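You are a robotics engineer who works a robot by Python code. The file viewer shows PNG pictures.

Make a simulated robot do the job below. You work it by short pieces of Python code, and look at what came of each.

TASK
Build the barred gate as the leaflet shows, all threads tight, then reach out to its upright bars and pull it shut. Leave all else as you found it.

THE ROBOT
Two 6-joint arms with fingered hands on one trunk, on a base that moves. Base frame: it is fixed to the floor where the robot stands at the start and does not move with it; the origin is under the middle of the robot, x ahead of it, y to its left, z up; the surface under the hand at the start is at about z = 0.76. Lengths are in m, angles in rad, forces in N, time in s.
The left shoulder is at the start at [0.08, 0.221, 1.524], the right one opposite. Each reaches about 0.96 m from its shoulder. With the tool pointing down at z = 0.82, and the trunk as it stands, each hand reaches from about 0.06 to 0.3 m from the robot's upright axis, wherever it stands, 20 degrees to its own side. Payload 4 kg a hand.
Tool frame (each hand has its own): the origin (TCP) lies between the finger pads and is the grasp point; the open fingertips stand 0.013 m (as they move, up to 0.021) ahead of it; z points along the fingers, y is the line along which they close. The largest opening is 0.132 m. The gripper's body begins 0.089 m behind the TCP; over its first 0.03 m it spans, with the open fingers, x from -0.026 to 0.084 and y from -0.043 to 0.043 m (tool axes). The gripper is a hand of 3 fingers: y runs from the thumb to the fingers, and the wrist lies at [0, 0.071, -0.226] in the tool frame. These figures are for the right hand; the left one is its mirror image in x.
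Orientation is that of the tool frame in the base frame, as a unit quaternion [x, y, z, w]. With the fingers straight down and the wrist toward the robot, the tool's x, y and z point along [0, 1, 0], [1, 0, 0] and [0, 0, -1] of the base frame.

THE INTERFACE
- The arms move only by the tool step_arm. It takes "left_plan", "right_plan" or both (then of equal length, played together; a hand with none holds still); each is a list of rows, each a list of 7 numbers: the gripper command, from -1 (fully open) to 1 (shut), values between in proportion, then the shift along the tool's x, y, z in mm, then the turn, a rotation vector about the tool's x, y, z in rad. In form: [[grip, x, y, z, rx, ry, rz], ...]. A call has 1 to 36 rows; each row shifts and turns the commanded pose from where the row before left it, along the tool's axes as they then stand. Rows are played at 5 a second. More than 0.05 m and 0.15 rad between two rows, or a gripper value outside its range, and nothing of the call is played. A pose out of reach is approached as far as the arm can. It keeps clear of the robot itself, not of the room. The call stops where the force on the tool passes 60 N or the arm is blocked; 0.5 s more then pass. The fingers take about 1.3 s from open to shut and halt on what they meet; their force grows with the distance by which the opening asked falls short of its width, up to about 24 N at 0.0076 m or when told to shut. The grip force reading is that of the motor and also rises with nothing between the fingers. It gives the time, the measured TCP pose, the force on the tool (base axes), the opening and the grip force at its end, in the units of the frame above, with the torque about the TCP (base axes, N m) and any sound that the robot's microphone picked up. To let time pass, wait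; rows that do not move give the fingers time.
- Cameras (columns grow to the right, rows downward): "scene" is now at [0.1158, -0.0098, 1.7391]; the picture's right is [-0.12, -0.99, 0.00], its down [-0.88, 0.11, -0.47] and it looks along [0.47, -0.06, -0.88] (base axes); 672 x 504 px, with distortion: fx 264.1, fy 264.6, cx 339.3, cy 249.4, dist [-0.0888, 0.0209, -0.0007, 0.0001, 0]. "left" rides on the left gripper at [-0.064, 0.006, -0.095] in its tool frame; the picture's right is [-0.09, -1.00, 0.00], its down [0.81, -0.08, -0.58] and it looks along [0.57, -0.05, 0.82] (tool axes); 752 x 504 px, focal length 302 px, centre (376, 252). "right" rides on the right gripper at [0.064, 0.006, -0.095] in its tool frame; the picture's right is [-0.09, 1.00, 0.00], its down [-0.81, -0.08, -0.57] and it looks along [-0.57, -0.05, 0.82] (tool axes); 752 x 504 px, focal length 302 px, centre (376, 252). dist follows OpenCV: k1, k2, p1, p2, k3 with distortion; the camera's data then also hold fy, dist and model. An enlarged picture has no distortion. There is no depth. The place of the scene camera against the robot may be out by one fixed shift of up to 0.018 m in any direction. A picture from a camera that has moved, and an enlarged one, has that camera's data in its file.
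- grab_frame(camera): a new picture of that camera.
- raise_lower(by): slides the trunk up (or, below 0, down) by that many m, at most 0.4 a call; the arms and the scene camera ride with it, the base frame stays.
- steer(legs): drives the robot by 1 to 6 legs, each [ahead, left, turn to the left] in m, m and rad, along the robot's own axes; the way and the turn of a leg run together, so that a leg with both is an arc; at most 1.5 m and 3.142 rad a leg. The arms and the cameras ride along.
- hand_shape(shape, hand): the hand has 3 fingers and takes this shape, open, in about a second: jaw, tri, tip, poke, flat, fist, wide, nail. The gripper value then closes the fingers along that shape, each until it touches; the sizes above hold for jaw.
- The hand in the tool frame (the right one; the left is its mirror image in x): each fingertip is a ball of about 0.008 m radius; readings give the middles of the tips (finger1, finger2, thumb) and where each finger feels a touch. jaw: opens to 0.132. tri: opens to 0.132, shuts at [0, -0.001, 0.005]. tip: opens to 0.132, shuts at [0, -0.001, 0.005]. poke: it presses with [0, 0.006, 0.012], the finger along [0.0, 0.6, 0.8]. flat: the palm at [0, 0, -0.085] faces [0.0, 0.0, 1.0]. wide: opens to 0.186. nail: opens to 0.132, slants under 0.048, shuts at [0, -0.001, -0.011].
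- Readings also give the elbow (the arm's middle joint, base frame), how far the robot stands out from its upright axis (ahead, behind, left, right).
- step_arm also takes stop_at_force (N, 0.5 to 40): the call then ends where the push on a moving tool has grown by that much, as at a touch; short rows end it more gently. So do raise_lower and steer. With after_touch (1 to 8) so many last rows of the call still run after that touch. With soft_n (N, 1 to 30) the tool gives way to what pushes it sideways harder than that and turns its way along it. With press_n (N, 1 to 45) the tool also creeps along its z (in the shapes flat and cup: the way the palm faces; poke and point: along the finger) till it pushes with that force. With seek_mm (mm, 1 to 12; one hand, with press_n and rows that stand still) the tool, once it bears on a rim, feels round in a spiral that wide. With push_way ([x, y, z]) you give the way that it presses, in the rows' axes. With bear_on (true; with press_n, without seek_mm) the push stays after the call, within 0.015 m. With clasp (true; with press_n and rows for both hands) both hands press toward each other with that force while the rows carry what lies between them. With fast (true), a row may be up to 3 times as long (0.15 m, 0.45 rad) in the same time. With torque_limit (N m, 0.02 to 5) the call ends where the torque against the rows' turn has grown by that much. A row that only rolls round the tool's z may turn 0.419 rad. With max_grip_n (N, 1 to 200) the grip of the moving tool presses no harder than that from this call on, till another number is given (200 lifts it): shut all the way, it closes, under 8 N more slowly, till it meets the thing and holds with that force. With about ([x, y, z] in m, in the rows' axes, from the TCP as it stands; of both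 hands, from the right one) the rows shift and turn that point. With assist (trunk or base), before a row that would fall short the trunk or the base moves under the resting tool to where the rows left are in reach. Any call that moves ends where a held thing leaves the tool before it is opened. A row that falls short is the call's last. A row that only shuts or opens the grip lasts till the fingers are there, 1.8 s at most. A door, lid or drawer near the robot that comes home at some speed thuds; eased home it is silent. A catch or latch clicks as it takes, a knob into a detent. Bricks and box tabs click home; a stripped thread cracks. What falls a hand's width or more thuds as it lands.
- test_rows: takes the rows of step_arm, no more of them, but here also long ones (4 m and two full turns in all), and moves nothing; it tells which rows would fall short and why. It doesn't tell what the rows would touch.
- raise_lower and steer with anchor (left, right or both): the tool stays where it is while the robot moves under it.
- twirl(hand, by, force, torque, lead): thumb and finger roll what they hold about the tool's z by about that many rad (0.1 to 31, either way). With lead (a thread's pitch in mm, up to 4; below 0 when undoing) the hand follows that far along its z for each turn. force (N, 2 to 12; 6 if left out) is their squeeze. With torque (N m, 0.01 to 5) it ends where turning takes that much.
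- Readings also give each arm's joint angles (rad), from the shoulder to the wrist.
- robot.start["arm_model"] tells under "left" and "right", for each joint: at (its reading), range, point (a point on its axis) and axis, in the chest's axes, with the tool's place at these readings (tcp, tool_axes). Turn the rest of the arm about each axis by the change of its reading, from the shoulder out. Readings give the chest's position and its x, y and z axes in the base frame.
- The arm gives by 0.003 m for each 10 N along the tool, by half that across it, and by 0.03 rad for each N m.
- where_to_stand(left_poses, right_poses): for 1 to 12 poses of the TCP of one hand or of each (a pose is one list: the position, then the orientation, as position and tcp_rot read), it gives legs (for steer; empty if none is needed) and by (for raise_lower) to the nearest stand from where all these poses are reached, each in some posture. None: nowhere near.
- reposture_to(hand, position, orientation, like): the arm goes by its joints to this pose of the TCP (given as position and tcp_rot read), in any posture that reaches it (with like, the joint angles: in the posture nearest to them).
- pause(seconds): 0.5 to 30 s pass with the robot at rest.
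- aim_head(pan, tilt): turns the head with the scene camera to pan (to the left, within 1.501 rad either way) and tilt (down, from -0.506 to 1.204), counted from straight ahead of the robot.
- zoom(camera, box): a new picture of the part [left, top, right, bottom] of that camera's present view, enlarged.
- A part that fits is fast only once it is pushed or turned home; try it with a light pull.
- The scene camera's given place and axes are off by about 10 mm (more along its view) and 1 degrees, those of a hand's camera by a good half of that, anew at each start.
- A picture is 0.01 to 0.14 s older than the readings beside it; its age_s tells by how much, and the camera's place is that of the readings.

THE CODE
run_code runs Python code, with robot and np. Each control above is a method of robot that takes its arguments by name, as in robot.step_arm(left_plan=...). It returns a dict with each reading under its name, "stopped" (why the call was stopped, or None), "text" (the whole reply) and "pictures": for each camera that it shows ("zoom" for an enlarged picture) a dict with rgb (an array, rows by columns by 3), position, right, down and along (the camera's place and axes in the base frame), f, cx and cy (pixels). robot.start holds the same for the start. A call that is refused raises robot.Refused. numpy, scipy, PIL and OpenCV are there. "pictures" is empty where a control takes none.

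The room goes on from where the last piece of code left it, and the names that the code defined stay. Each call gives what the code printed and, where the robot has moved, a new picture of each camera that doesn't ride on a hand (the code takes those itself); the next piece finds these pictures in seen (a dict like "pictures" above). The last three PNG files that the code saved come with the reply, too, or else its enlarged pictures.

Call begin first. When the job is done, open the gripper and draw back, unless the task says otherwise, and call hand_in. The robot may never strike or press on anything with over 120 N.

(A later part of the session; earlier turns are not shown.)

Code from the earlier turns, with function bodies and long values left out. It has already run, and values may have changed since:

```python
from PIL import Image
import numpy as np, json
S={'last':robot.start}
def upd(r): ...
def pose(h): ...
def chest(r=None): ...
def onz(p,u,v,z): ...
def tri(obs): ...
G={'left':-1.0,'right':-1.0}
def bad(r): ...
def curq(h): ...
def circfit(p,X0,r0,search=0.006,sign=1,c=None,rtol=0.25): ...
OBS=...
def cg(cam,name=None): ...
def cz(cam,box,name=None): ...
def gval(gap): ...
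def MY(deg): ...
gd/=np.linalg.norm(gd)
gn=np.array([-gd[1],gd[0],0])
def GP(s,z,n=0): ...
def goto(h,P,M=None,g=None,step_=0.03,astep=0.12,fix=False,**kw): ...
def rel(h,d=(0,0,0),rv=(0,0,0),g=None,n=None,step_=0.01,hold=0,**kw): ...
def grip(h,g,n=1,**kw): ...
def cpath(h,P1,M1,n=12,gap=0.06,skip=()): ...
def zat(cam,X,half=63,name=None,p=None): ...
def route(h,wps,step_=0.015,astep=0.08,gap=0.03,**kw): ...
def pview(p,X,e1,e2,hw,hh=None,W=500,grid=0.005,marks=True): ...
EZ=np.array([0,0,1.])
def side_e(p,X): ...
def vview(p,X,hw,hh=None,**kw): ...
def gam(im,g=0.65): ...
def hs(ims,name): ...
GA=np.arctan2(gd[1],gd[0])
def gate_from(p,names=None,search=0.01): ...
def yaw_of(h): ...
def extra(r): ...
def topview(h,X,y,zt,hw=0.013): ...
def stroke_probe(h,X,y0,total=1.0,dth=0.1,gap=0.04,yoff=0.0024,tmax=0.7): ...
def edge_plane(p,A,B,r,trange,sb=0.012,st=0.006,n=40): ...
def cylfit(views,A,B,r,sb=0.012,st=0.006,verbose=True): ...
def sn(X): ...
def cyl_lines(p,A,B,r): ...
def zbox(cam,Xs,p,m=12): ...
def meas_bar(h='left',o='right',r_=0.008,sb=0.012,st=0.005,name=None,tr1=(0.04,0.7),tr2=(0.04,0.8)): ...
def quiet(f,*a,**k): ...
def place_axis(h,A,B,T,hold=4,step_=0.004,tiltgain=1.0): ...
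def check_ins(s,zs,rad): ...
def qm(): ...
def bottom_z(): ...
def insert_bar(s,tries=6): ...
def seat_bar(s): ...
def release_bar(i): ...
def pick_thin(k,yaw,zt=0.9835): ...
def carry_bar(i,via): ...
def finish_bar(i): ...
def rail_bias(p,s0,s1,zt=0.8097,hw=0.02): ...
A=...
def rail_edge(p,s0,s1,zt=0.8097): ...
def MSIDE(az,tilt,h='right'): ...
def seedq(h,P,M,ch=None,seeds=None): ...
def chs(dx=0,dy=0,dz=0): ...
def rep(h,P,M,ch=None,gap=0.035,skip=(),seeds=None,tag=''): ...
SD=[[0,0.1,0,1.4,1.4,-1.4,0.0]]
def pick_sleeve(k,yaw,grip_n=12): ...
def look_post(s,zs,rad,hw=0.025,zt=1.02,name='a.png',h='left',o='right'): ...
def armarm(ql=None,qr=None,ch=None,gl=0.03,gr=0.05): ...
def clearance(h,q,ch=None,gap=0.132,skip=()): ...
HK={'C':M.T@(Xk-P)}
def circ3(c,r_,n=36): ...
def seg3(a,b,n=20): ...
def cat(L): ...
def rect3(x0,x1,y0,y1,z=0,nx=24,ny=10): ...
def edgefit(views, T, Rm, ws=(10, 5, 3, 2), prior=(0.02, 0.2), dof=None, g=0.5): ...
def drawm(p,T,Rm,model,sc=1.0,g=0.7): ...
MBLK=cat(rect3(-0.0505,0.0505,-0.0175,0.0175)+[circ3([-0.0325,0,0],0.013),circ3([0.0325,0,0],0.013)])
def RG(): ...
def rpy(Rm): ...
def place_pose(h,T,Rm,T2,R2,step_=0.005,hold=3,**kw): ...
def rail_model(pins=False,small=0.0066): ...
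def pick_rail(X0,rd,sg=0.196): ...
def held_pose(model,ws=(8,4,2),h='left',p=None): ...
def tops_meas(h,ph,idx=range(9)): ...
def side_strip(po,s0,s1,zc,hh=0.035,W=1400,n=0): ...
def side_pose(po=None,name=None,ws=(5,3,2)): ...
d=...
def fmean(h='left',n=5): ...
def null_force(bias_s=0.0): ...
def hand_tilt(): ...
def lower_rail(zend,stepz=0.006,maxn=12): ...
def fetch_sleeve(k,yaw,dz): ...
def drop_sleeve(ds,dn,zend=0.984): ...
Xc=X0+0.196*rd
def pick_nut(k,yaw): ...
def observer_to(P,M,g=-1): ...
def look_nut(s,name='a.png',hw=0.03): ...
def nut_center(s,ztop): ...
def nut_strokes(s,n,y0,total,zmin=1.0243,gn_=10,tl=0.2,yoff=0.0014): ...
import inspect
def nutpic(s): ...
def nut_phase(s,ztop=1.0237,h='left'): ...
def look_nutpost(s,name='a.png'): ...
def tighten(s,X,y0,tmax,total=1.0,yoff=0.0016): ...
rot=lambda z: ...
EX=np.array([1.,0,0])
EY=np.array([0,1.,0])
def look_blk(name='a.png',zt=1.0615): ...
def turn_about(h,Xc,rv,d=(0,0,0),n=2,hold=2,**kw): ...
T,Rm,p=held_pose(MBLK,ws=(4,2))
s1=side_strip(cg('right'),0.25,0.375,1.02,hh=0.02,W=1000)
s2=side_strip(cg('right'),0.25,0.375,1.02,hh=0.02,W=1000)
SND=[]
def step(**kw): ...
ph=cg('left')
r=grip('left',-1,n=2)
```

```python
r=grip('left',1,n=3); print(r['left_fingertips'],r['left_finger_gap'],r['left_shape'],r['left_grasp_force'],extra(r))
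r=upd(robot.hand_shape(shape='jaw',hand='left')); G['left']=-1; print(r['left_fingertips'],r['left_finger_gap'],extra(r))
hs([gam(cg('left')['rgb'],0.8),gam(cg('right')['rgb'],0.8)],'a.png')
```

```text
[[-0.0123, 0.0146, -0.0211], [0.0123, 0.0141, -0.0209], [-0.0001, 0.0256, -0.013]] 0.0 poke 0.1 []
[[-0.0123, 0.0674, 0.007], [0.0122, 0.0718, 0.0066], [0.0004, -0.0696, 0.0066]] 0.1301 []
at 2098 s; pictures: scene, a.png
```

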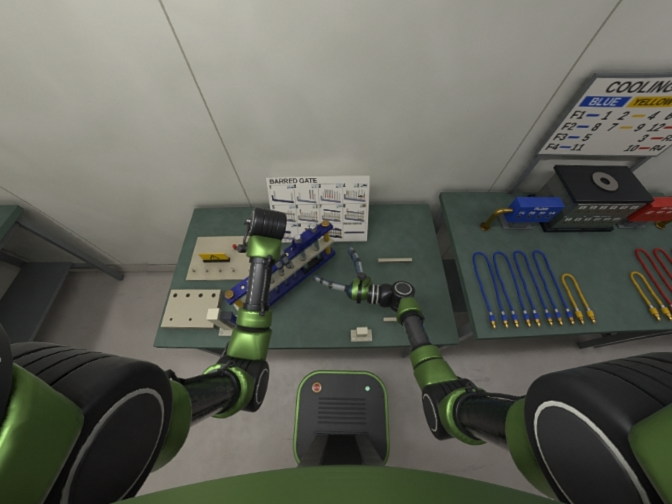

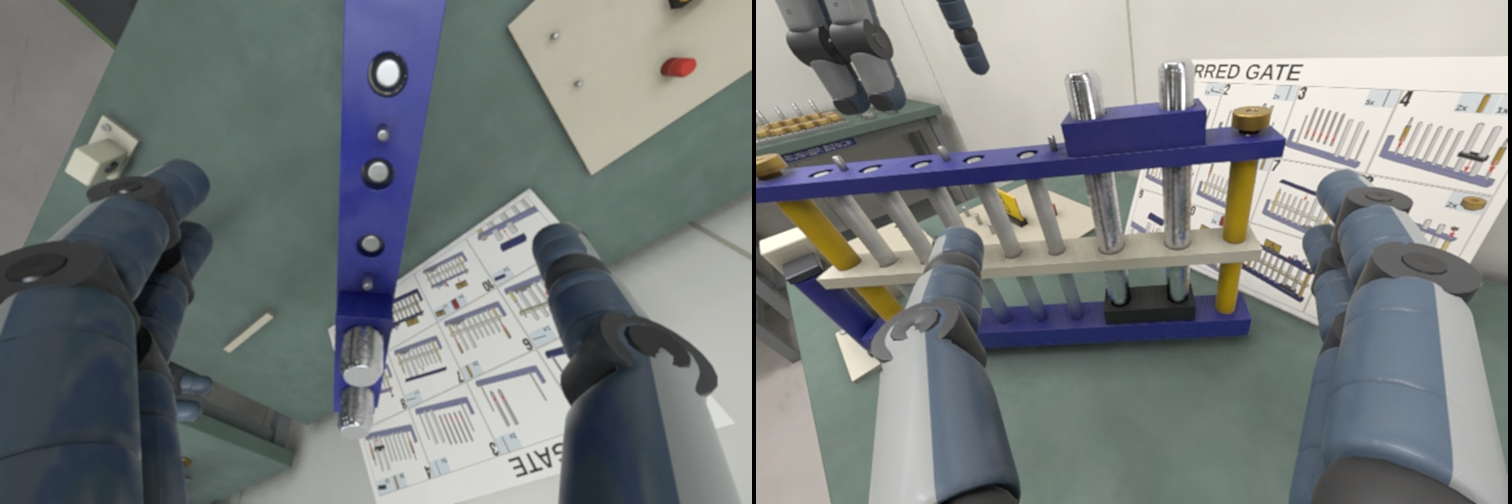

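```python
r=grip('left',gval(0.056)); r=grip('left',gval(0.056),n=2); th=np.array(r['left_fingertips'][2]); print(r['left_fingertips'])
def press_thumb(X,F=12,M=None,h='left',hi=0.02,pic=False):
    M=MY(np.degrees(GA)-90) if M is None else M
    tgt=X-M@(th+[0,0,0.009])
    r=route(h,[(tgt+[0,0,hi],M)],gap=0.056,step_=0.02) if False else goto(h,tgt+[0,0,hi],M,step_=0.02)
    r=goto(h,tgt+[0,0,0.006],M,step_=0.005,stop_at_force=3,fix=False); r=goto(h,tgt+[0,0,0.006],M)
    r=rel(h,[0,0,-0.01],step_=0.001,stop_at_force=2.5); z0=pose(h)[0][2]; t0=r[h+'_fingertips'][2]
    r=grip(h,G[h],n=8,press_n=F); print('touch',round(z0,4),'pressed',pose(h)[0][2].round(4),r[h+'_force'],t0,r[h+'_fingertips'][2],extra(r))
    im=zat('right',X,63)['rgb'] if pic else None
    r=rel(h,[0,0,hi+0.003],step_=0.006); return im
print(armarm(ql=seedq('left',GP(0.225,1.02,-0.036),MY(-135.9))[0],gl=0.056,gr=0.132))
im=press_thumb(GP(0.179,1.007),pic=True); hs([gam(im,0.7)],'a.png')
```

```text
[[-0.012, 0.0352, 0.0049], [0.012, 0.0357, 0.0047], [-0.0004, -0.0368, 0.004]]
(0.041, [3, 2])
touch 1.021 pressed 1.0206 [-1.5, 0.9, 12.2] [-0.0004, -0.0368, 0.004] [0.0003, -0.0367, 0.0049] []
at 2109 s; pictures: scene, a.png
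```

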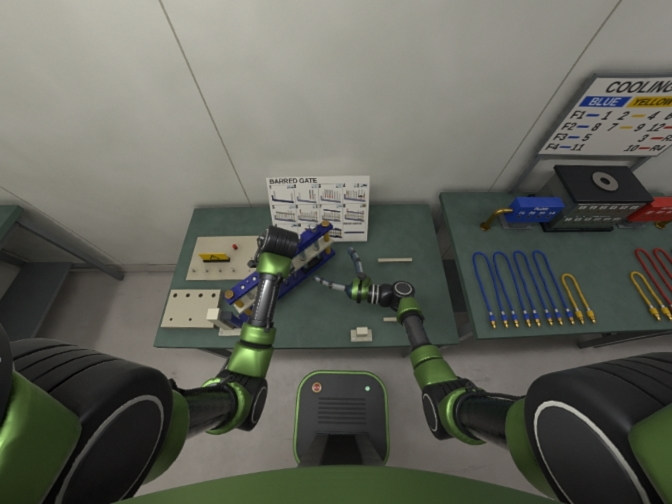

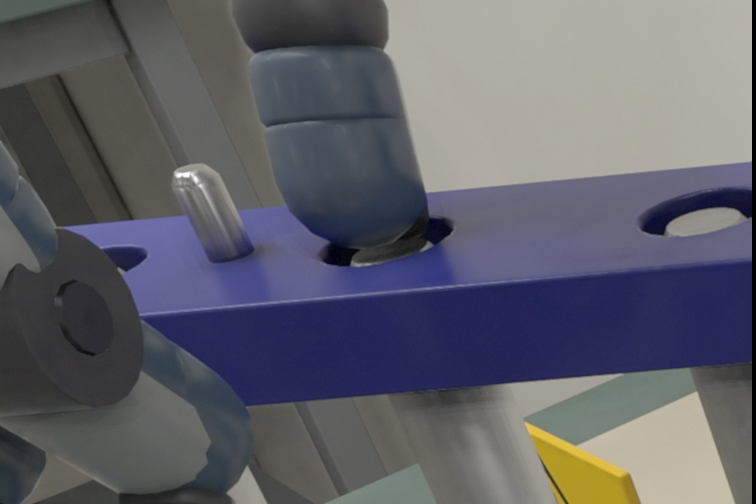

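```python
for s in (0.225,0.135,0.09,0.045):
    tgt=GP(s-0.001,1.007)-MY(-135.9)@(th+[0,0,0.009]); c=cpath('left',tgt+[0,0,0.02],MY(-135.9),gap=0.056); print(s,c[:2])
    if c[0]>0.002: continue
    press_thumb(GP(s-0.001,1.007))
r=rel('left',[0,0,0.06],step_=0.015); print(SND)
```

```text
0.225 (np.float64(0.0), (np.float64(0.002155300589355716), 'toprail', 2))
touch 1.0211 pressed 1.0201 [-0.6, 1.1, 14.6] [0.0004, -0.0369, 0.0052] [0.0003, -0.0371, 0.0039] []
0.135 (np.float64(0.0), (np.float64(0.0021252484991044693), 'toprail', 2))
touch 1.0188 pressed 1.0175 [-2.2, 1.4, 12.1] [0.0003, -0.0371, 0.0039] [0.0003, -0.0371, 0.0039] []
0.09 (np.float64(0.0), (np.float64(-0.0005438957205685727), 'toprail', 2))
touch 1.0203 pressed 1.0196 [-2.5, -0.5, 12.5] [0.0003, -0.0371, 0.0039] [0.0003, -0.0371, 0.0039] []
0.045 (np.float64(0.0), (np.float64(0.0018387655529551808), 'toprail', 2))
touch 1.0204 pressed 1.0203 [0.5, 0.4, 12.1] [0.0003, -0.0371, 0.0039] [0.0003, -0.0371, 0.0039] []
[]
at 2144 s; pictures: scene
```

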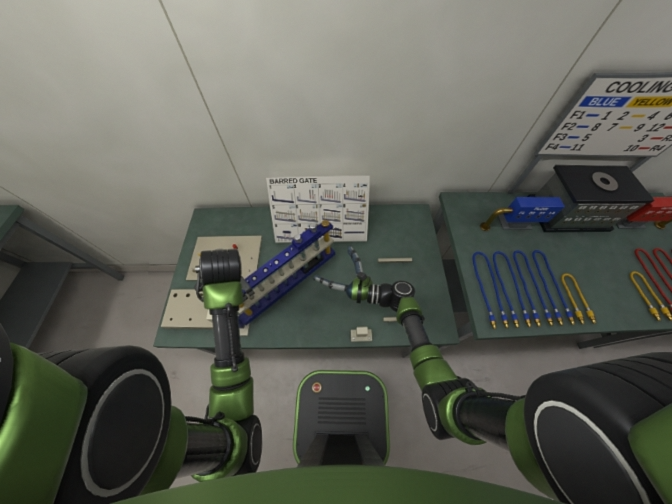

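```python
print(S['last']['robot x, y, heading'] if 'robot x, y, heading' in S['last'] else list(S['last'].keys()), chest()[0])
ch=chs(0.04,0.22,-0.17)
thr=np.array([0,-0.075,0.004])
for az,tl in [(45,25),(45,30),(30,25),(55,25)]:
    M=MSIDE(az,tl); X=GP(0.3125,0.8337+0.009,-0.004); P=X-M@thr
    q=rep('right',P,M,ch=ch,gap=0.132,seeds=SD,skip=('rail',),tag=str((az,tl))); print(M[:,1])
```

```text
[0.021, -0.2648, 0.012] [ 0.0247 -0.265   1.5766]
   (45, 25) right [ 0.675 -0.18   0.844] [ 0.26  0.24  0.    1.11  1.2  -1.69  0.01] 0.0 0.008 ('B7', 2)
[ 0.7071 -0.7071  0.    ]
   (45, 30) right [ 0.675 -0.18   0.845] [ 0.24  0.24  0.    1.16  1.14 -1.7   0.12] 0.0 0.008 ('B7', 2)
[ 0.7071 -0.7071  0.    ]
   (30, 25) right [ 0.659 -0.191  0.844] [ 0.24  0.04  0.    1.36  1.25 -1.46  0.15] 0.0 0.008 ('B7', 2)
[ 0.5   -0.866  0.   ]
   (55, 25) right [ 0.684 -0.17   0.844] [ 0.24  0.39  0.    0.88  1.14 -1.8  -0.12] 0.0 0.008 ('B7', 2)
[ 0.8192 -0.5736  0.    ]
at 2144 s; pictures: none, as the robot has not moved
```

```python
MB=MSIDE(44,25); XB=GP(0.3125,0.8337+0.009,-0.004); PB=XB-MB@thr
pre=GP(0.3875,0.90,-0.13)
r=route('left',[((0.50,0.10,1.13),-120),((0.62,0.14,1.12),-115)],gap=0.056); assert r is not None
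r=route('right',[(pre-np.array([0.04,0.22,-0.17]),MB)],gap=0.132); assert r is not None
for t in (0.25,0.5,0.75,1): print(clearance('right',curq('right'),chs(0.04*t,0.22*t,0)),clearance('left',curq('left'),chs(0.04*t,0.22*t,0),gap=0.056))
print(clearance('right',curq('right'),chs(0.04,0.22,-0.17)),clearance('left',curq('left'),chs(0.04,0.22,-0.17),gap=0.056))
```

```text
(np.float64(0.24463990987215947), 'blueblk', 2) (np.float64(0.18537874938342774), 'toprail', 1)
(np.float64(0.1954243718805744), 'blueblk', 2) (np.float64(0.1827423596116758), 'post1', 33)
(np.float64(0.1499642827551574), 'blueblk', 2) (np.float64(0.18531525622737954), 'post1', 33)
(np.float64(0.1067445979600911), 'blueblk', 2) (np.float64(0.1996655428541163), 'post1', 33)
(np.float64(0.0990475627260834), 'mid', 2) (np.float64(0.08348294135318485), 'hinge', 33)
at 2153 s; pictures: scene
```

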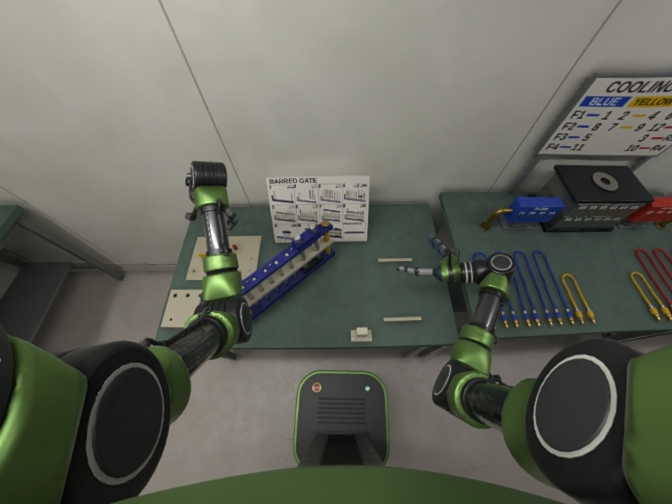

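```python
r=upd(robot.steer(legs=[[0.04,0.22,0]])); print(extra(r),r['stopped'])
r=upd(robot.raise_lower(by=-0.17)); print(extra(r),r['stopped'],pose('left')[0],pose('right')[0],sn(pose('right')[0]))
r=route('right',[(PB+[0,0,0.012]-0.05*gn,MB)],gap=0.132); assert r is not None
po=cg('right'); P,M=pose('right'); tt=np.array(r['right_fingertips'][2]); print(sn(P+M@tt),(P+M@tt)[2])
Tk,Rk,st=edgefit([(po,MBLK)],GP(0.3125,0.8337),RG(),ws=(4,2),dof=[1,1,0,0,0,0]); print(sn(Tk),st)
hs([drawm(po,Tk,Rk,MBLK),gam(cg('left')['rgb'],0.8)],'a.png')
```

```text
[] None
[] None [0.6571 0.3601 0.9539] [ 0.5832 -0.2668  0.9015] [ 0.3862 -0.1327]
[ 0.3115 -0.0535] 0.8537979186033828
[ 0.3125 -0.0004] (125, 0.47, 0.66)
at 2160 s; pictures: scene, a.png
```

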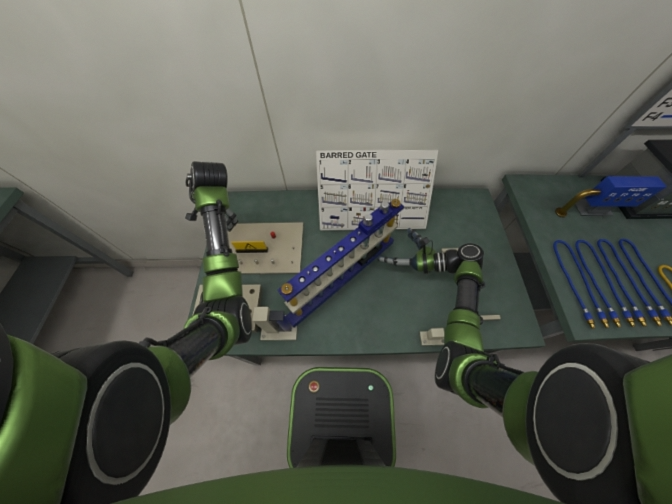

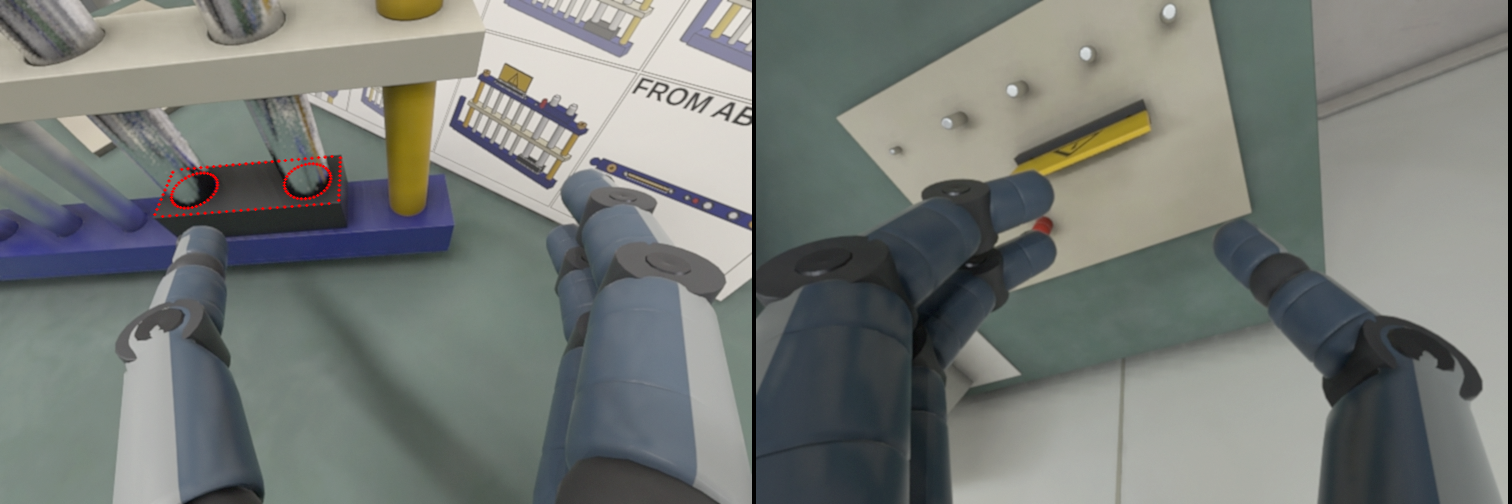

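```python
r=rel('right',0.050*gn+0.001*gd,step_=0.005,stop_at_force=2.5); print(r['right_force'],extra(r)); assert not bad(r)
r=rel('right',[0,0,-0.018],step_=0.0015,stop_at_force=2.5); P,M=pose('right'); print(r['right_force'],(P+M@tt),extra(r))
r=grip('right',-1,n=8,press_n=12,push_way=list(M.T@np.array([0,0,-1.]))); P,M=pose('right'); print(r['right_force'],P+M@np.array(r['right_fingertips'][2]),extra(r))
po=cg('right'); hs([gam(po['rgb'],0.8)],'a.png')
r=rel('right',[0,0,0.014],step_=0.004); r=rel('right',-0.06*gn,step_=0.01); print(r['right_force'],SND)
```

```text
[0.3, -0.1, 0.4] []
[-0.1, 0.6, 0.6] [ 0.6243 -0.1235  0.8428] ["stopped in row 10 (right hand): the force on the tool changed by as much as was asked; the commanded pose now lies on the row's line, as far along as the tool got"]
[-0.2, -1.3, 12.5] [ 0.6235 -0.1241  0.8413] []
[-0.2, 0.2, -0.4] []
at 2170 s; pictures: scene, a.png
```

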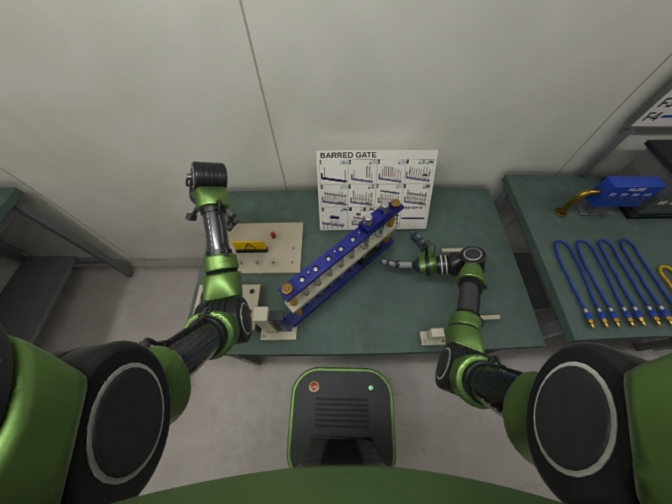

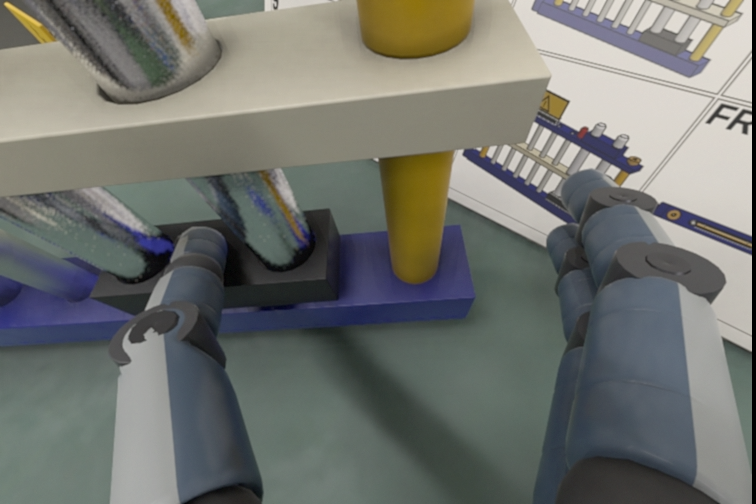

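```python
r=route('right',[(GP(0.39,0.90,-0.15),MB)],gap=0.132); assert r is not None
r=upd(robot.hand_shape(shape='tip',hand='left')); G['left']=-1
Xc=np.array([0.7167,0.2415,0.79]); Xs_=np.array([0.655,0.31,0.80])
V={}
r=route('left',[((0.715,0.27,0.90),-100)],gap=0.132); assert r is not None
p=cg('left'); V['a']=(p,zat('left',Xc,63,p=p),zat('left',Xs_,170,p=p))
hs([gam(p['rgb'],0.8),gam(V['a'][1]['rgb'],0.8)],'a.png'); hs([gam(V['a'][2]['rgb'],0.7)],'b.png')
```

```text
NOT OK [ 0.5735 -0.2815  0.9   ] (np.float64(0.0085), (np.float64(0.05985202793671798), 'B7', 2), array([ 0.5601,  0.0283,  0.    ,  1.5254,  1.1925, -2.0071,  0.1027]))
Traceback (most recent call last):
  File "code191", line 1, in <module>
    r=route('right',[(GP(0.39,0.90,-0.15),MB)],gap=0.132); assert r is not None
                                                                  ^^^^^^^^^^^^^
AssertionError
at 2170 s; pictures: none, as the robot has not moved
```

```python
for P_,M_ in [(GP(0.39,0.90,-0.15),MSIDE(30,15)),(GP(0.42,0.90,-0.15),MSIDE(35,15)),(GP(0.42,0.88,-0.14),MSIDE(40,15))]:
    c=cpath('right',P_,M_,gap=0.132); print(c)
    if c[0]<0.001 and c[1][0]>0.03: r=route('right',[(P_,M_)],gap=0.132); break
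r=upd(robot.hand_shape(shape='tip',hand='left')); G['left']=-1
Xc=np.array([0.7167,0.2415,0.79]); Xs_=np.array([0.655,0.31,0.80])
V={}
r=route('left',[((0.715,0.27,0.90),-100)],gap=0.132); assert r is not None
p=cg('left'); V['a']=(p,zat('left',Xc,63,p=p),zat('left',Xs_,170,p=p))
hs([gam(p['rgb'],0.8),gam(V['a'][1]['rgb'],0.8)],'a.png'); hs([gam(V['a'][2]['rgb'],0.7)],'b.png')
```

```text
(np.float64(0.0), (np.float64(0.05209736696769604), 'B7', 2), array([ 0.6025, -0.1007,  0.    ,  1.5612,  1.3374, -1.8005,  0.0083]))
at 2176 s; pictures: scene, a.png, b.png
```

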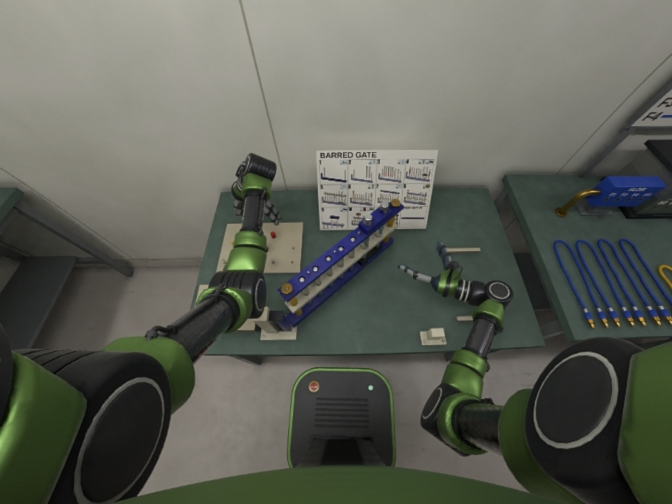

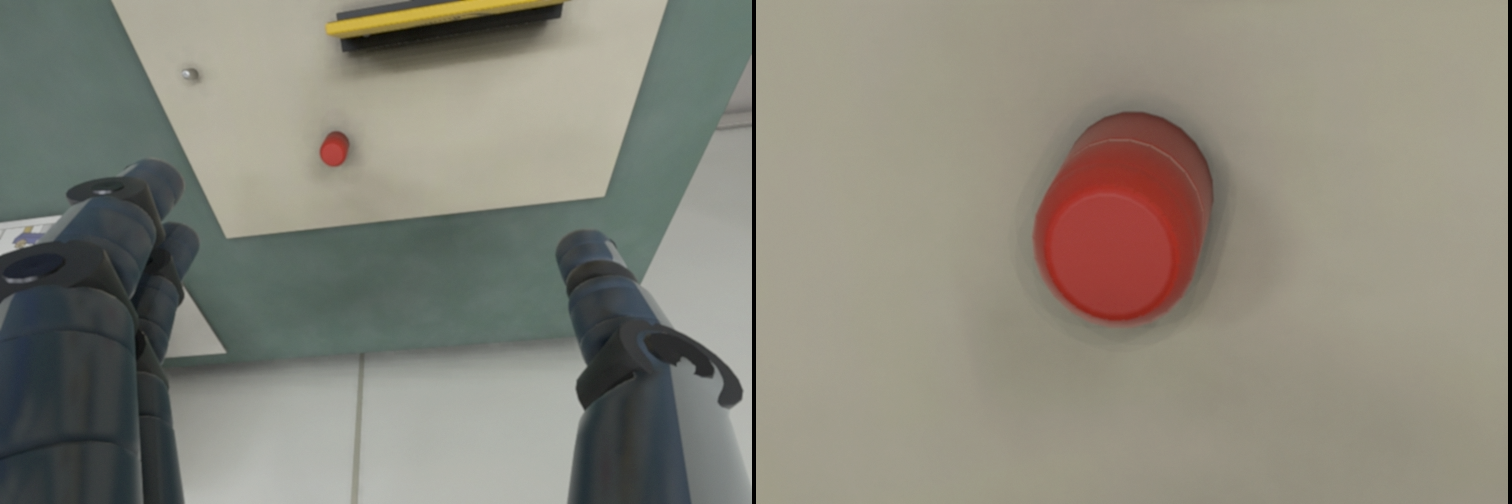

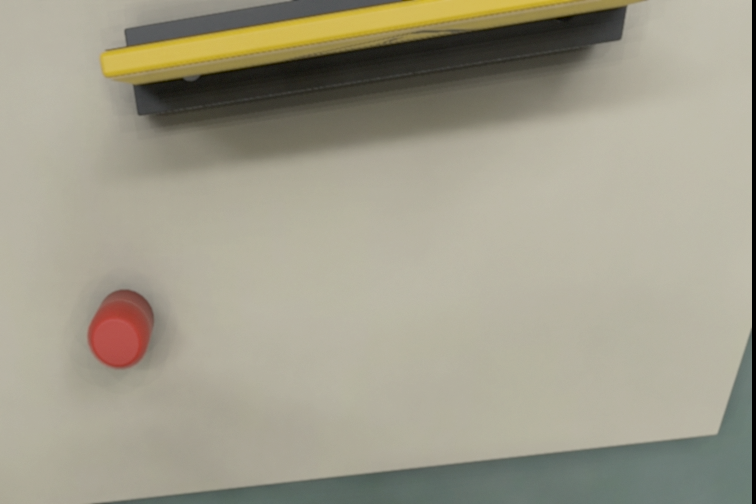

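```python
r=route('left',[((0.655,0.28,0.89),-95)],gap=0.132); assert r is not None
p=cg('left'); V['b']=(p,zat('left',Xc,63,p=p),zat('left',Xs_,170,p=p))
r=route('left',[((0.62,0.31,0.89),-95)],gap=0.132); assert r is not None
p=cg('left'); V['c']=(p,zat('left',Xc,63,p=p),zat('left',Xs_,170,p=p))
hs([gam(V['b'][0]['rgb'],0.8),gam(V['b'][1]['rgb'],0.8)],'a.png'); hs([gam(V['b'][2]['rgb'],0.6),gam(V['c'][2]['rgb'],0.6)],'b.png')
```

```text
at 2178 s; pictures: scene, a.png, b.png
```

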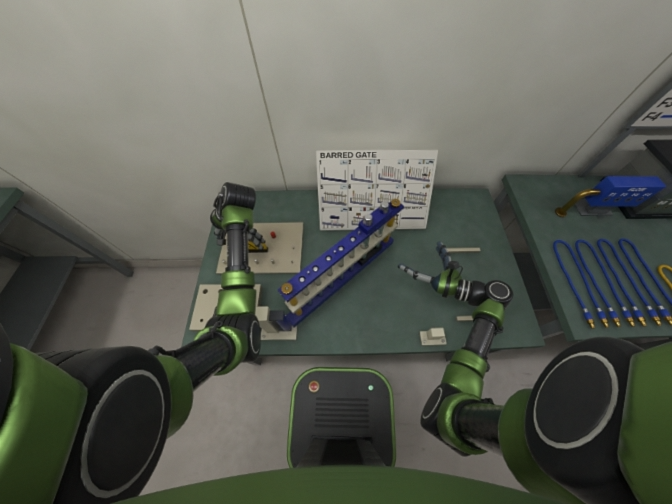

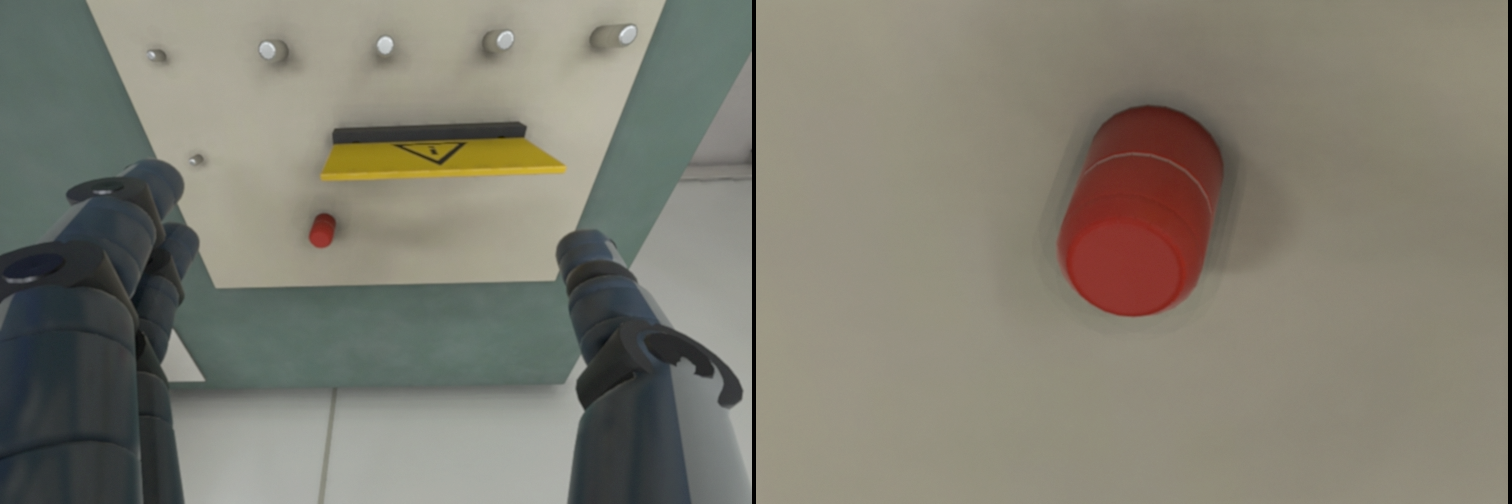

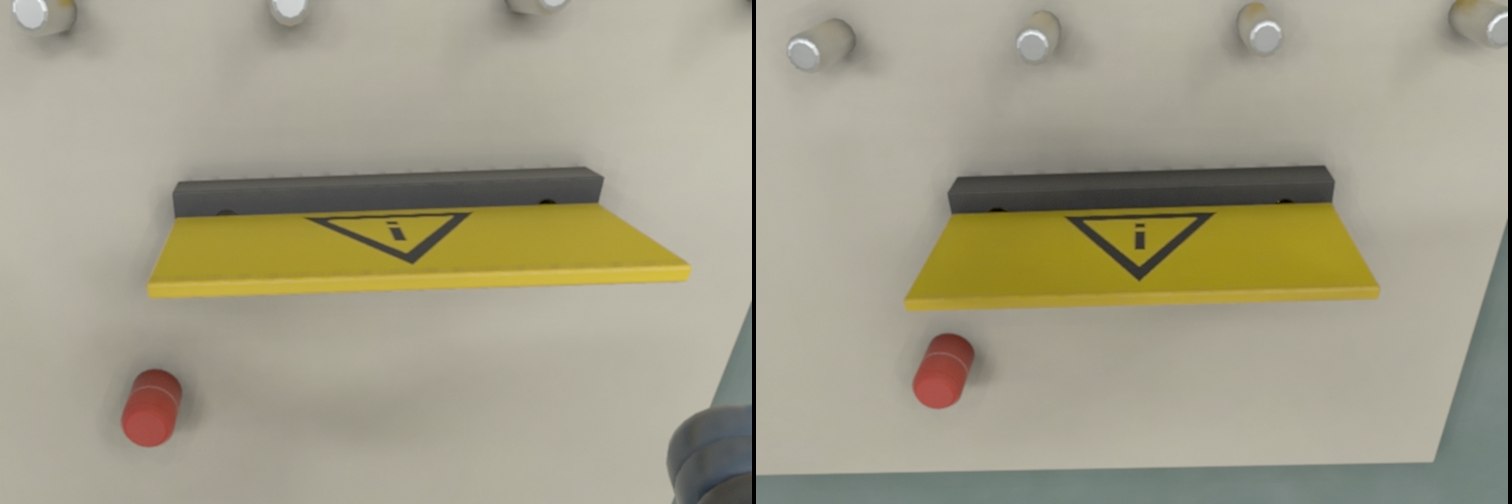

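```python
print('cap',tri([(V['a'][1],356,255),(V['b'][1],368,265)]))
b,c=V['b'][2],V['c'][2]
for n_,u,v in [('TL',(150,287),(150,300)),('TR',(689,266),(622,287)),('footTL',(174,194),(193,192)),('footTR',(603,178),(578,181)),('footBL',(180,183),(201,178)),('footBR',(589,168),(570,166)),('plateBL',(175,218),(195,214)),('plateBR',(599,205),(576,204))]:
    print(n_,tri([(b,*u),(c,*v)]))
a=V['a'][2]
print('TL a',tri([(a,102,55),(b,150,287),(c,150,300)]),'footTL',tri([(a,126,31),(b,174,194),(c,193,192)]))
print('foot back TL',onz(a,137,114,0.7785),onz(a,126,31,0.7785),'plate back',onz(a,105,78,0.828),onz(a,102,55,0.828))
for k in 'abc':
    C,r_,s_,e=circfit(V[k][1],np.array([0.716,0.241,0.7905]),0.0054,0.003,sign=-1,c=(0,1,1),rtol=0.15); print(k,C,r_*2000,s_,e)
zb=V['c'][1]; hs([gam(vview(V['b'][1],np.array([0.716,0.241,0.779]),0.015,0.02,W=400),0.8),gam(vview(zb,np.array([0.716,0.241,0.779]),0.015,0.02,W=400),0.8),gam(pview(V['a'][1],np.array([0.716,0.241,0.7905]),EX,EY,0.015,0.02,W=400),0.8)],'a.png')
```

```text
cap (array([0.7157, 0.241 , 0.7948]), array([0.0007, 0.0007]))
TL (array([0.6523, 0.2543, 0.8344]), array([0.0009, 0.0009]))
TR (array([0.6455, 0.3716, 0.8355]), array([0.0005, 0.0005]))
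footTL (array([0.6449, 0.2537, 0.7824]), array([0.0008, 0.0008]))
footTR (array([0.6386, 0.3715, 0.7843]), array([0.0006, 0.0006]))
footBL (array([0.6439, 0.2543, 0.7735]), array([0.0008, 0.0008]))
footBR (array([0.6381, 0.3715, 0.7736]), array([0.0008, 0.0008]))
plateBL (array([0.6507, 0.2541, 0.7857]), array([0.0006, 0.0006]))
plateBR (array([0.6452, 0.3717, 0.7861]), array([0.0006, 0.0006]))
TL a (array([0.652 , 0.254 , 0.8347]), array([0.0008, 0.0013, 0.0006])) footTL (array([0.645 , 0.2532, 0.782 ]), array([0.0007, 0.0011, 0.0005]))
foot back TL [0.6617 0.2524 0.7785] [0.6446 0.2521 0.7785] plate back [0.655  0.2522 0.828 ] [0.6514 0.2523 0.828 ]
a [0.7168 0.2394 0.7905] 13.21922250036399 3.89325925414239 0.12594291020239975
b [0.7191 0.2408 0.7905] 13.182497993738801 3.4314803786622607 0.20741045830060087
c [0.7195 0.2387 0.7905] 13.094133070842583 2.723650399085678 0.3263221580429895
at 2178 s; pictures: a.png
```

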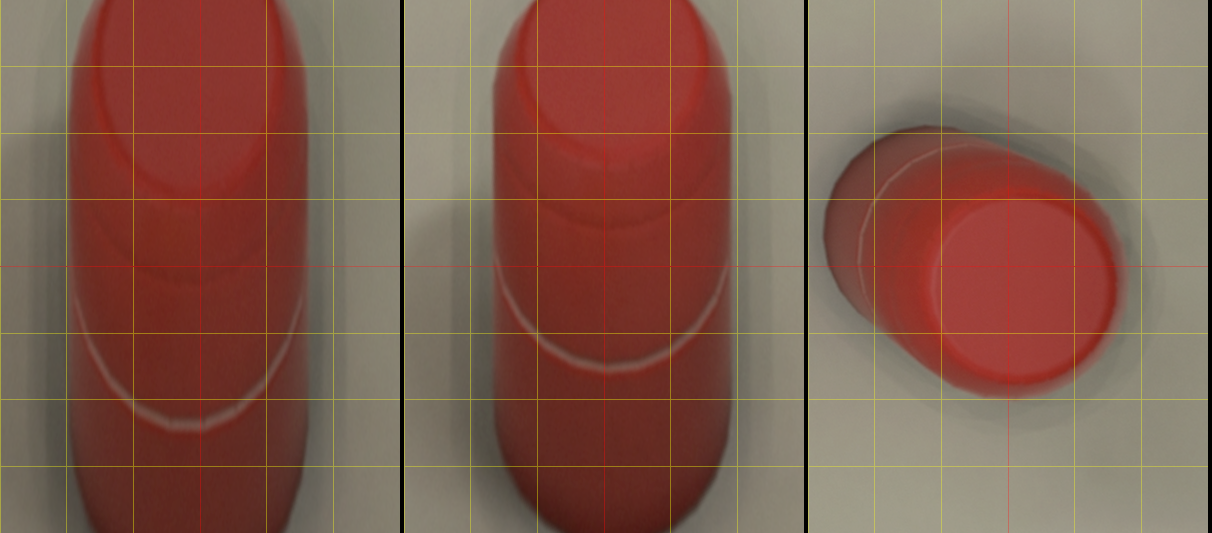

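```python
def red_axis(z,X,hh=0.004):
    im=pview(z,X,side_e(z,X),EZ,0.02,hh,W=800,marks=False).astype(float); m=(im[...,0]-0.5*(im[...,1]+im[...,2]))/(im.sum(2)+30)
    pr=m.mean(0); t=0.5*(np.percentile(pr,90)+np.percentile(pr,15)); i=np.where(pr>t)[0]
    off=((i[0]+i[-1]+1)/2-400)*0.00005; return side_e(z,X),off,(i[-1]-i[0]+1)*0.05
obs=[]; Z=[]
Xc=np.array([0.716,0.240,0.783])
for y in (-95,-165):
    r=route('left',[((0.716,0.240,0.87),y)],gap=0.05) if y==-95 else None
    r=grip('left',gval(0.05))
    r=route('left',[((0.716,0.240,0.825),y)],gap=0.05); assert r is not None
    r=goto('left',(0.716,0.240,0.825),MY(y)); p=cg('left'); z=zat('left',Xc,63,p=p); Z.append(z); e,off,w=red_axis(z,Xc); obs.append((e,off)); print(e,off,w)
A=np.array([o[0][:2] for o in obs]); d=np.linalg.solve(A,[o[1] for o in obs]); Xc[:2]+=d; print(Xc)
for z in Z:
    for zt in (0.790,0.794):
        C,r_,s_,e=circfit(z,np.array([*Xc[:2],zt]),0.0066,0.003,sign=-1,c=(0,1,1),rtol=0.1); print(zt,(C-Xc)[:2]*1000,r_*2000,s_,e)
hs([gam(Z[0]['rgb'],0.8),gam(Z[1]['rgb'],0.8)],'a.png')
```

```text
[-0.0128 -0.9999  0.    ] -0.00042500000000000003 17.85
NOT OK (0.716, 0.24, 0.825) (np.float64(0.0), (np.float64(0.001151017810480725), 'sign', 1), array([ 0.0764,  0.3704,  0.    ,  1.2413, -0.139 , -0.9269, -2.9239]))
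Traceback (most recent call last):
  File "code195", line 10, in <module>
    r=route('left',[((0.716,0.240,0.825),y)],gap=0.05); assert r is not None
                                                               ^^^^^^^^^^^^^
AssertionError
at 2185 s; pictures: scene, 2000_zoom.png
```

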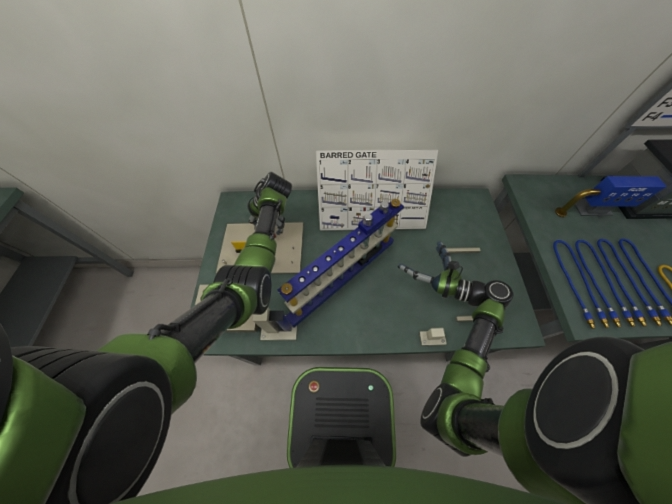

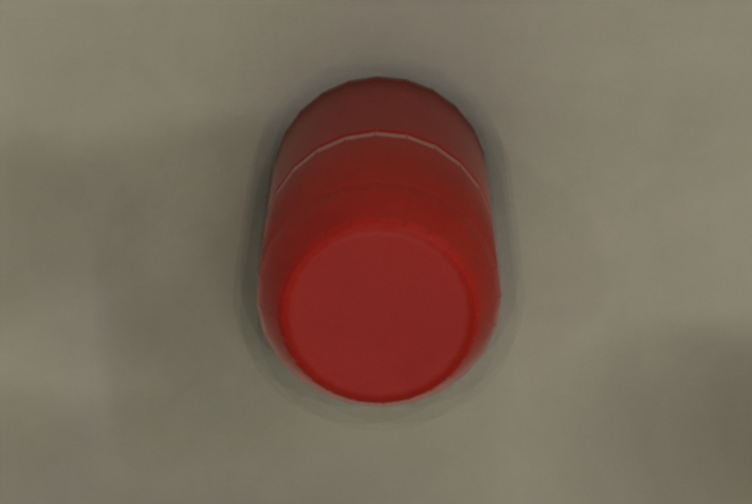

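```python
OBS['sign']=([0.654,0.254,0.79],[0.647,0.371,0.79],0.012); OBS['signtop']=([0.654,0.254,0.828],[0.647,0.371,0.828],0.004)
r=route('left',[((0.716,0.240,0.862),-95),((0.716,0.240,0.862),-165)],gap=0.05); assert r is not None
r=goto('left',(0.716,0.240,0.862),MY(-165)); p=cg('left'); z=zat('left',Xc,63,p=p); Z.append(z); e,off,w=red_axis(z,Xc); obs.append((e,off)); print(e,off,w)
A=np.array([o[0][:2] for o in obs]); d=np.linalg.solve(A,[o[1] for o in obs]); Xc[:2]+=d; print(Xc)
for z in Z:
    for zt in (0.790,0.794):
        C,r_,s_,e=circfit(z,np.array([*Xc[:2],zt]),0.0066,0.003,sign=-1,c=(0,1,1),rtol=0.1); print(zt,(C-Xc)[:2]*1000,r_*2000,s_,e)
hs([gam(vview(Z[0],Xc-[0,0,0.003],0.015,0.03,W=300),0.8),gam(vview(Z[1],Xc-[0,0,0.003],0.015,0.03,W=300),0.8),gam(Z[1]['rgb'],0.8)],'a.png')
print('bottom', onz(Z[0],380,77,0.7675), 'top far',onz(Z[0],380,400,0.792), 'top near',onz(Z[0],380,232,0.792))
```

```text
[-0.9341 -0.3569  0.    ] 0.0002 17.7
[0.7156 0.2404 0.783 ]
0.79 [2.3778 0.0041] 13.37536023271163 4.9024292155714635 0.3128651059962776
0.794 [0.4705 0.0153] 12.9350090829436 4.804134238963264 0.27889713970940366
0.79 [ 0.7782 -2.1197] 13.257593626486843 5.288708734749755 0.21055799139863296
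0.794 [ 0.264  -0.7598] 12.920774214799756 5.469836470699356 0.20148329096862283
bottom [0.7074 0.2402 0.7675] top far [0.724  0.2406 0.792 ] top near [0.7105 0.2405 0.792 ]
at 2190 s; pictures: scene, a.png
```

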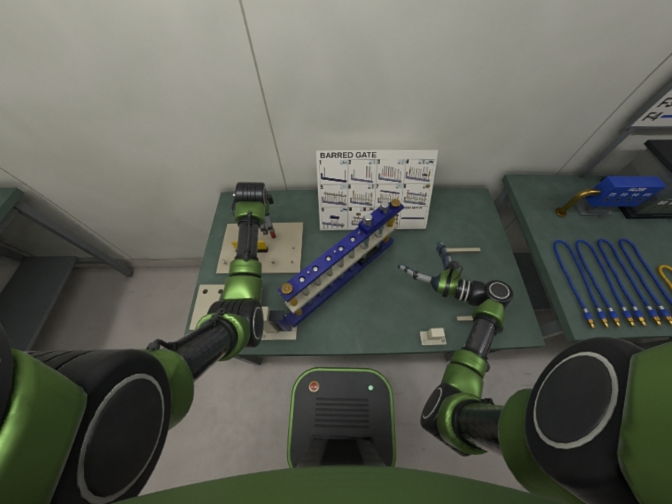

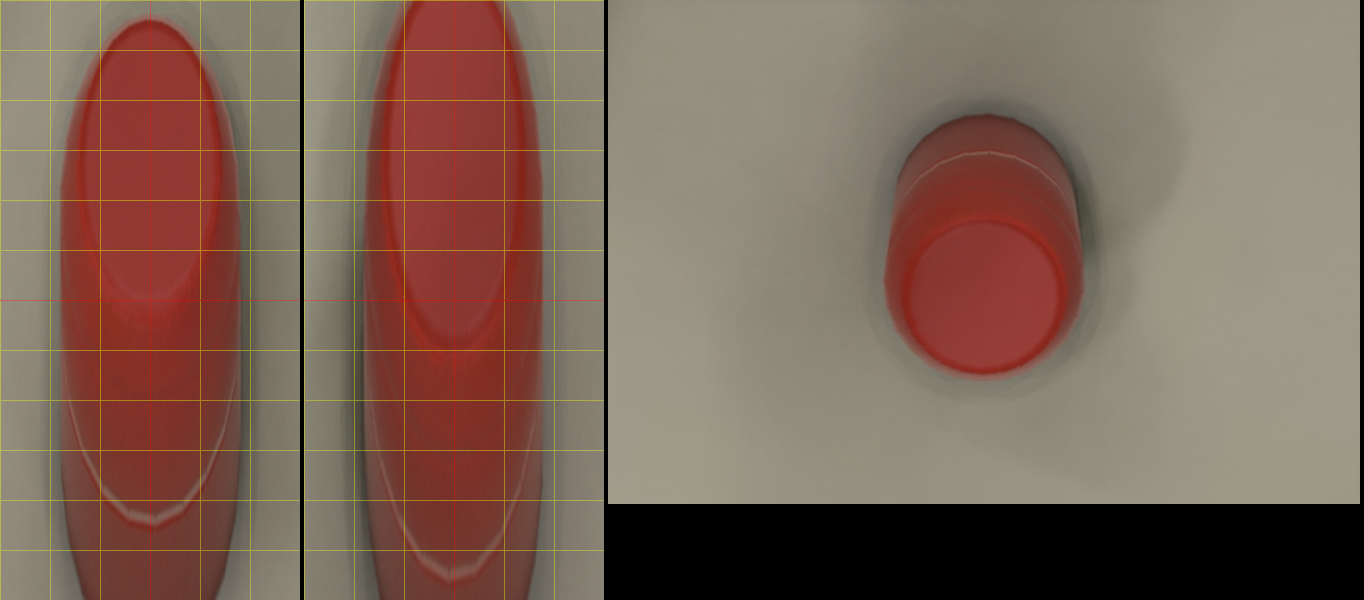

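```python
M=MY(-95); Ct=np.array([Xc[0],Xc[1],0.7952]); tgt=Ct-M@np.array([0.003,0.0008,0]); tgt[2]=0.7905
r=route('left',[((0.716,0.240,0.862),-95),(tgt+[0,0,0.03],-95)],gap=0.05); assert r is not None
r=grip('left',gval(0.034)); print(cpath('left',tgt,M,gap=0.034))
r=goto('left',tgt,M,step_=0.004,stop_at_force=2.5); print(r['stopped']); r=goto('left',tgt,M)
p=cg('left'); z=zat('left',Ct,80,p=p); C,r_,s_,e=circfit(z,Ct,0.0065,0.003,sign=-1,c=(0,1,1),rtol=0.1); P,M=pose('left'); print('cap in tool',M.T@(C-P)*1000,r['left_fingertips'])
hs([gam(z['rgb'],0.8)],'a.png')
```

```text
(np.float64(0.0), (np.float64(0.015499564194291438), 'table'), array([-0.0213,  0.6043,  0.    ,  0.7598, -0.7135, -1.3641, -1.4962]))
None
cap in tool [ 1.9873  1.0002 -4.1922] [[-0.0116, 0.0246, 0.0054], [0.0122, 0.0254, 0.0053], [0.0, -0.0256, 0.0042]]
at 2199 s; pictures: scene, a.png
```

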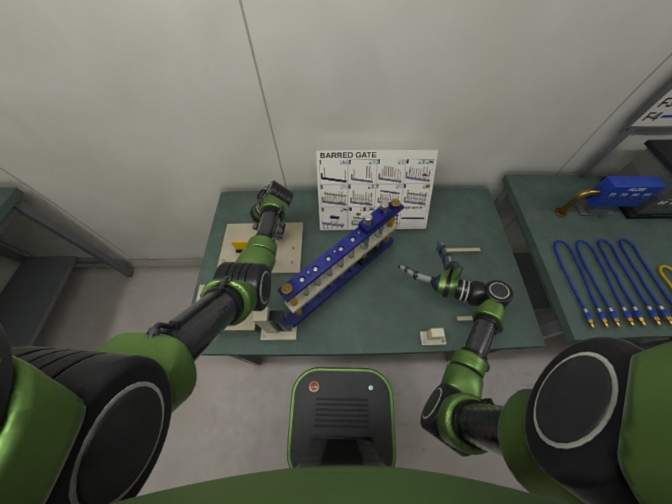

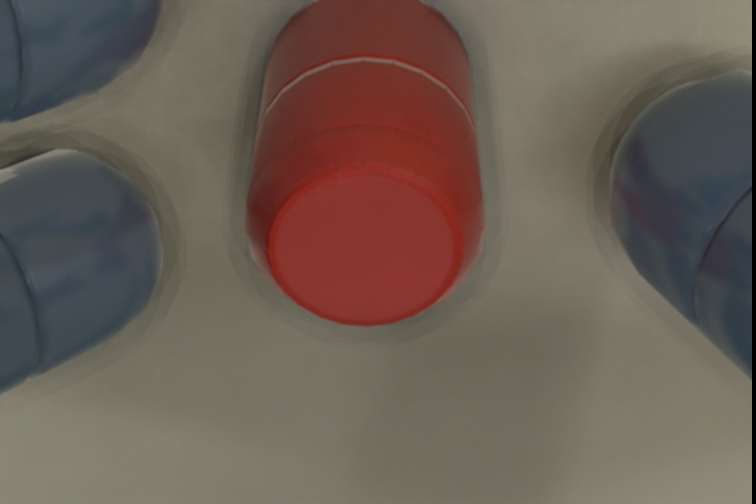

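```python
r=rel('left',-0.0012*M[:,0],n=1,hold=2)
r=grip('left',1,max_grip_n=5); r=grip('left',1,n=3); print(r['left_finger_gap'],r['left_grasp_force'],r['left_force'],r['left_fingertips'],extra(r))
z0=zat('left',Ct-[0,0,0.005],90)
r=grip('left',1,n=4,max_grip_n=10); print(r['left_finger_gap'],r['left_grasp_force'],r['left_force'],r['left_fingertips'],extra(r))
z=zat('left',Ct-[0,0,0.005],90); C,r_,s_,e=circfit(z,Ct,0.0065,0.003,sign=-1,c=(0,1,1),rtol=0.1); P,M=pose('left'); print('cap in tool',M.T@(C-P)*1000,r_*2000)
HK['C']=M.T@(C-P); HK['R']=M.T.copy()
hs([gam(z0['rgb'],0.8),gam(z['rgb'],0.8)],'a.png'); print([k for k in r if 'touch' in k])
```

```text
0.0088 4.8 [0.2, -0.6, 0.7] [[-0.0123, 0.0041, 0.0036], [0.0112, 0.0148, 0.005], [0.0002, -0.013, 0.004]] []
0.0084 10.6 [0.0, -0.7, 0.3] [[-0.0116, -0.0001, 0.0021], [0.0119, 0.0162, 0.005], [0.001, -0.0124, 0.0032]] []
cap in tool [ 3.8166  1.0454 -4.0751] 12.968988795557852
['left_touch']
at 2203 s; pictures: scene, a.png
```

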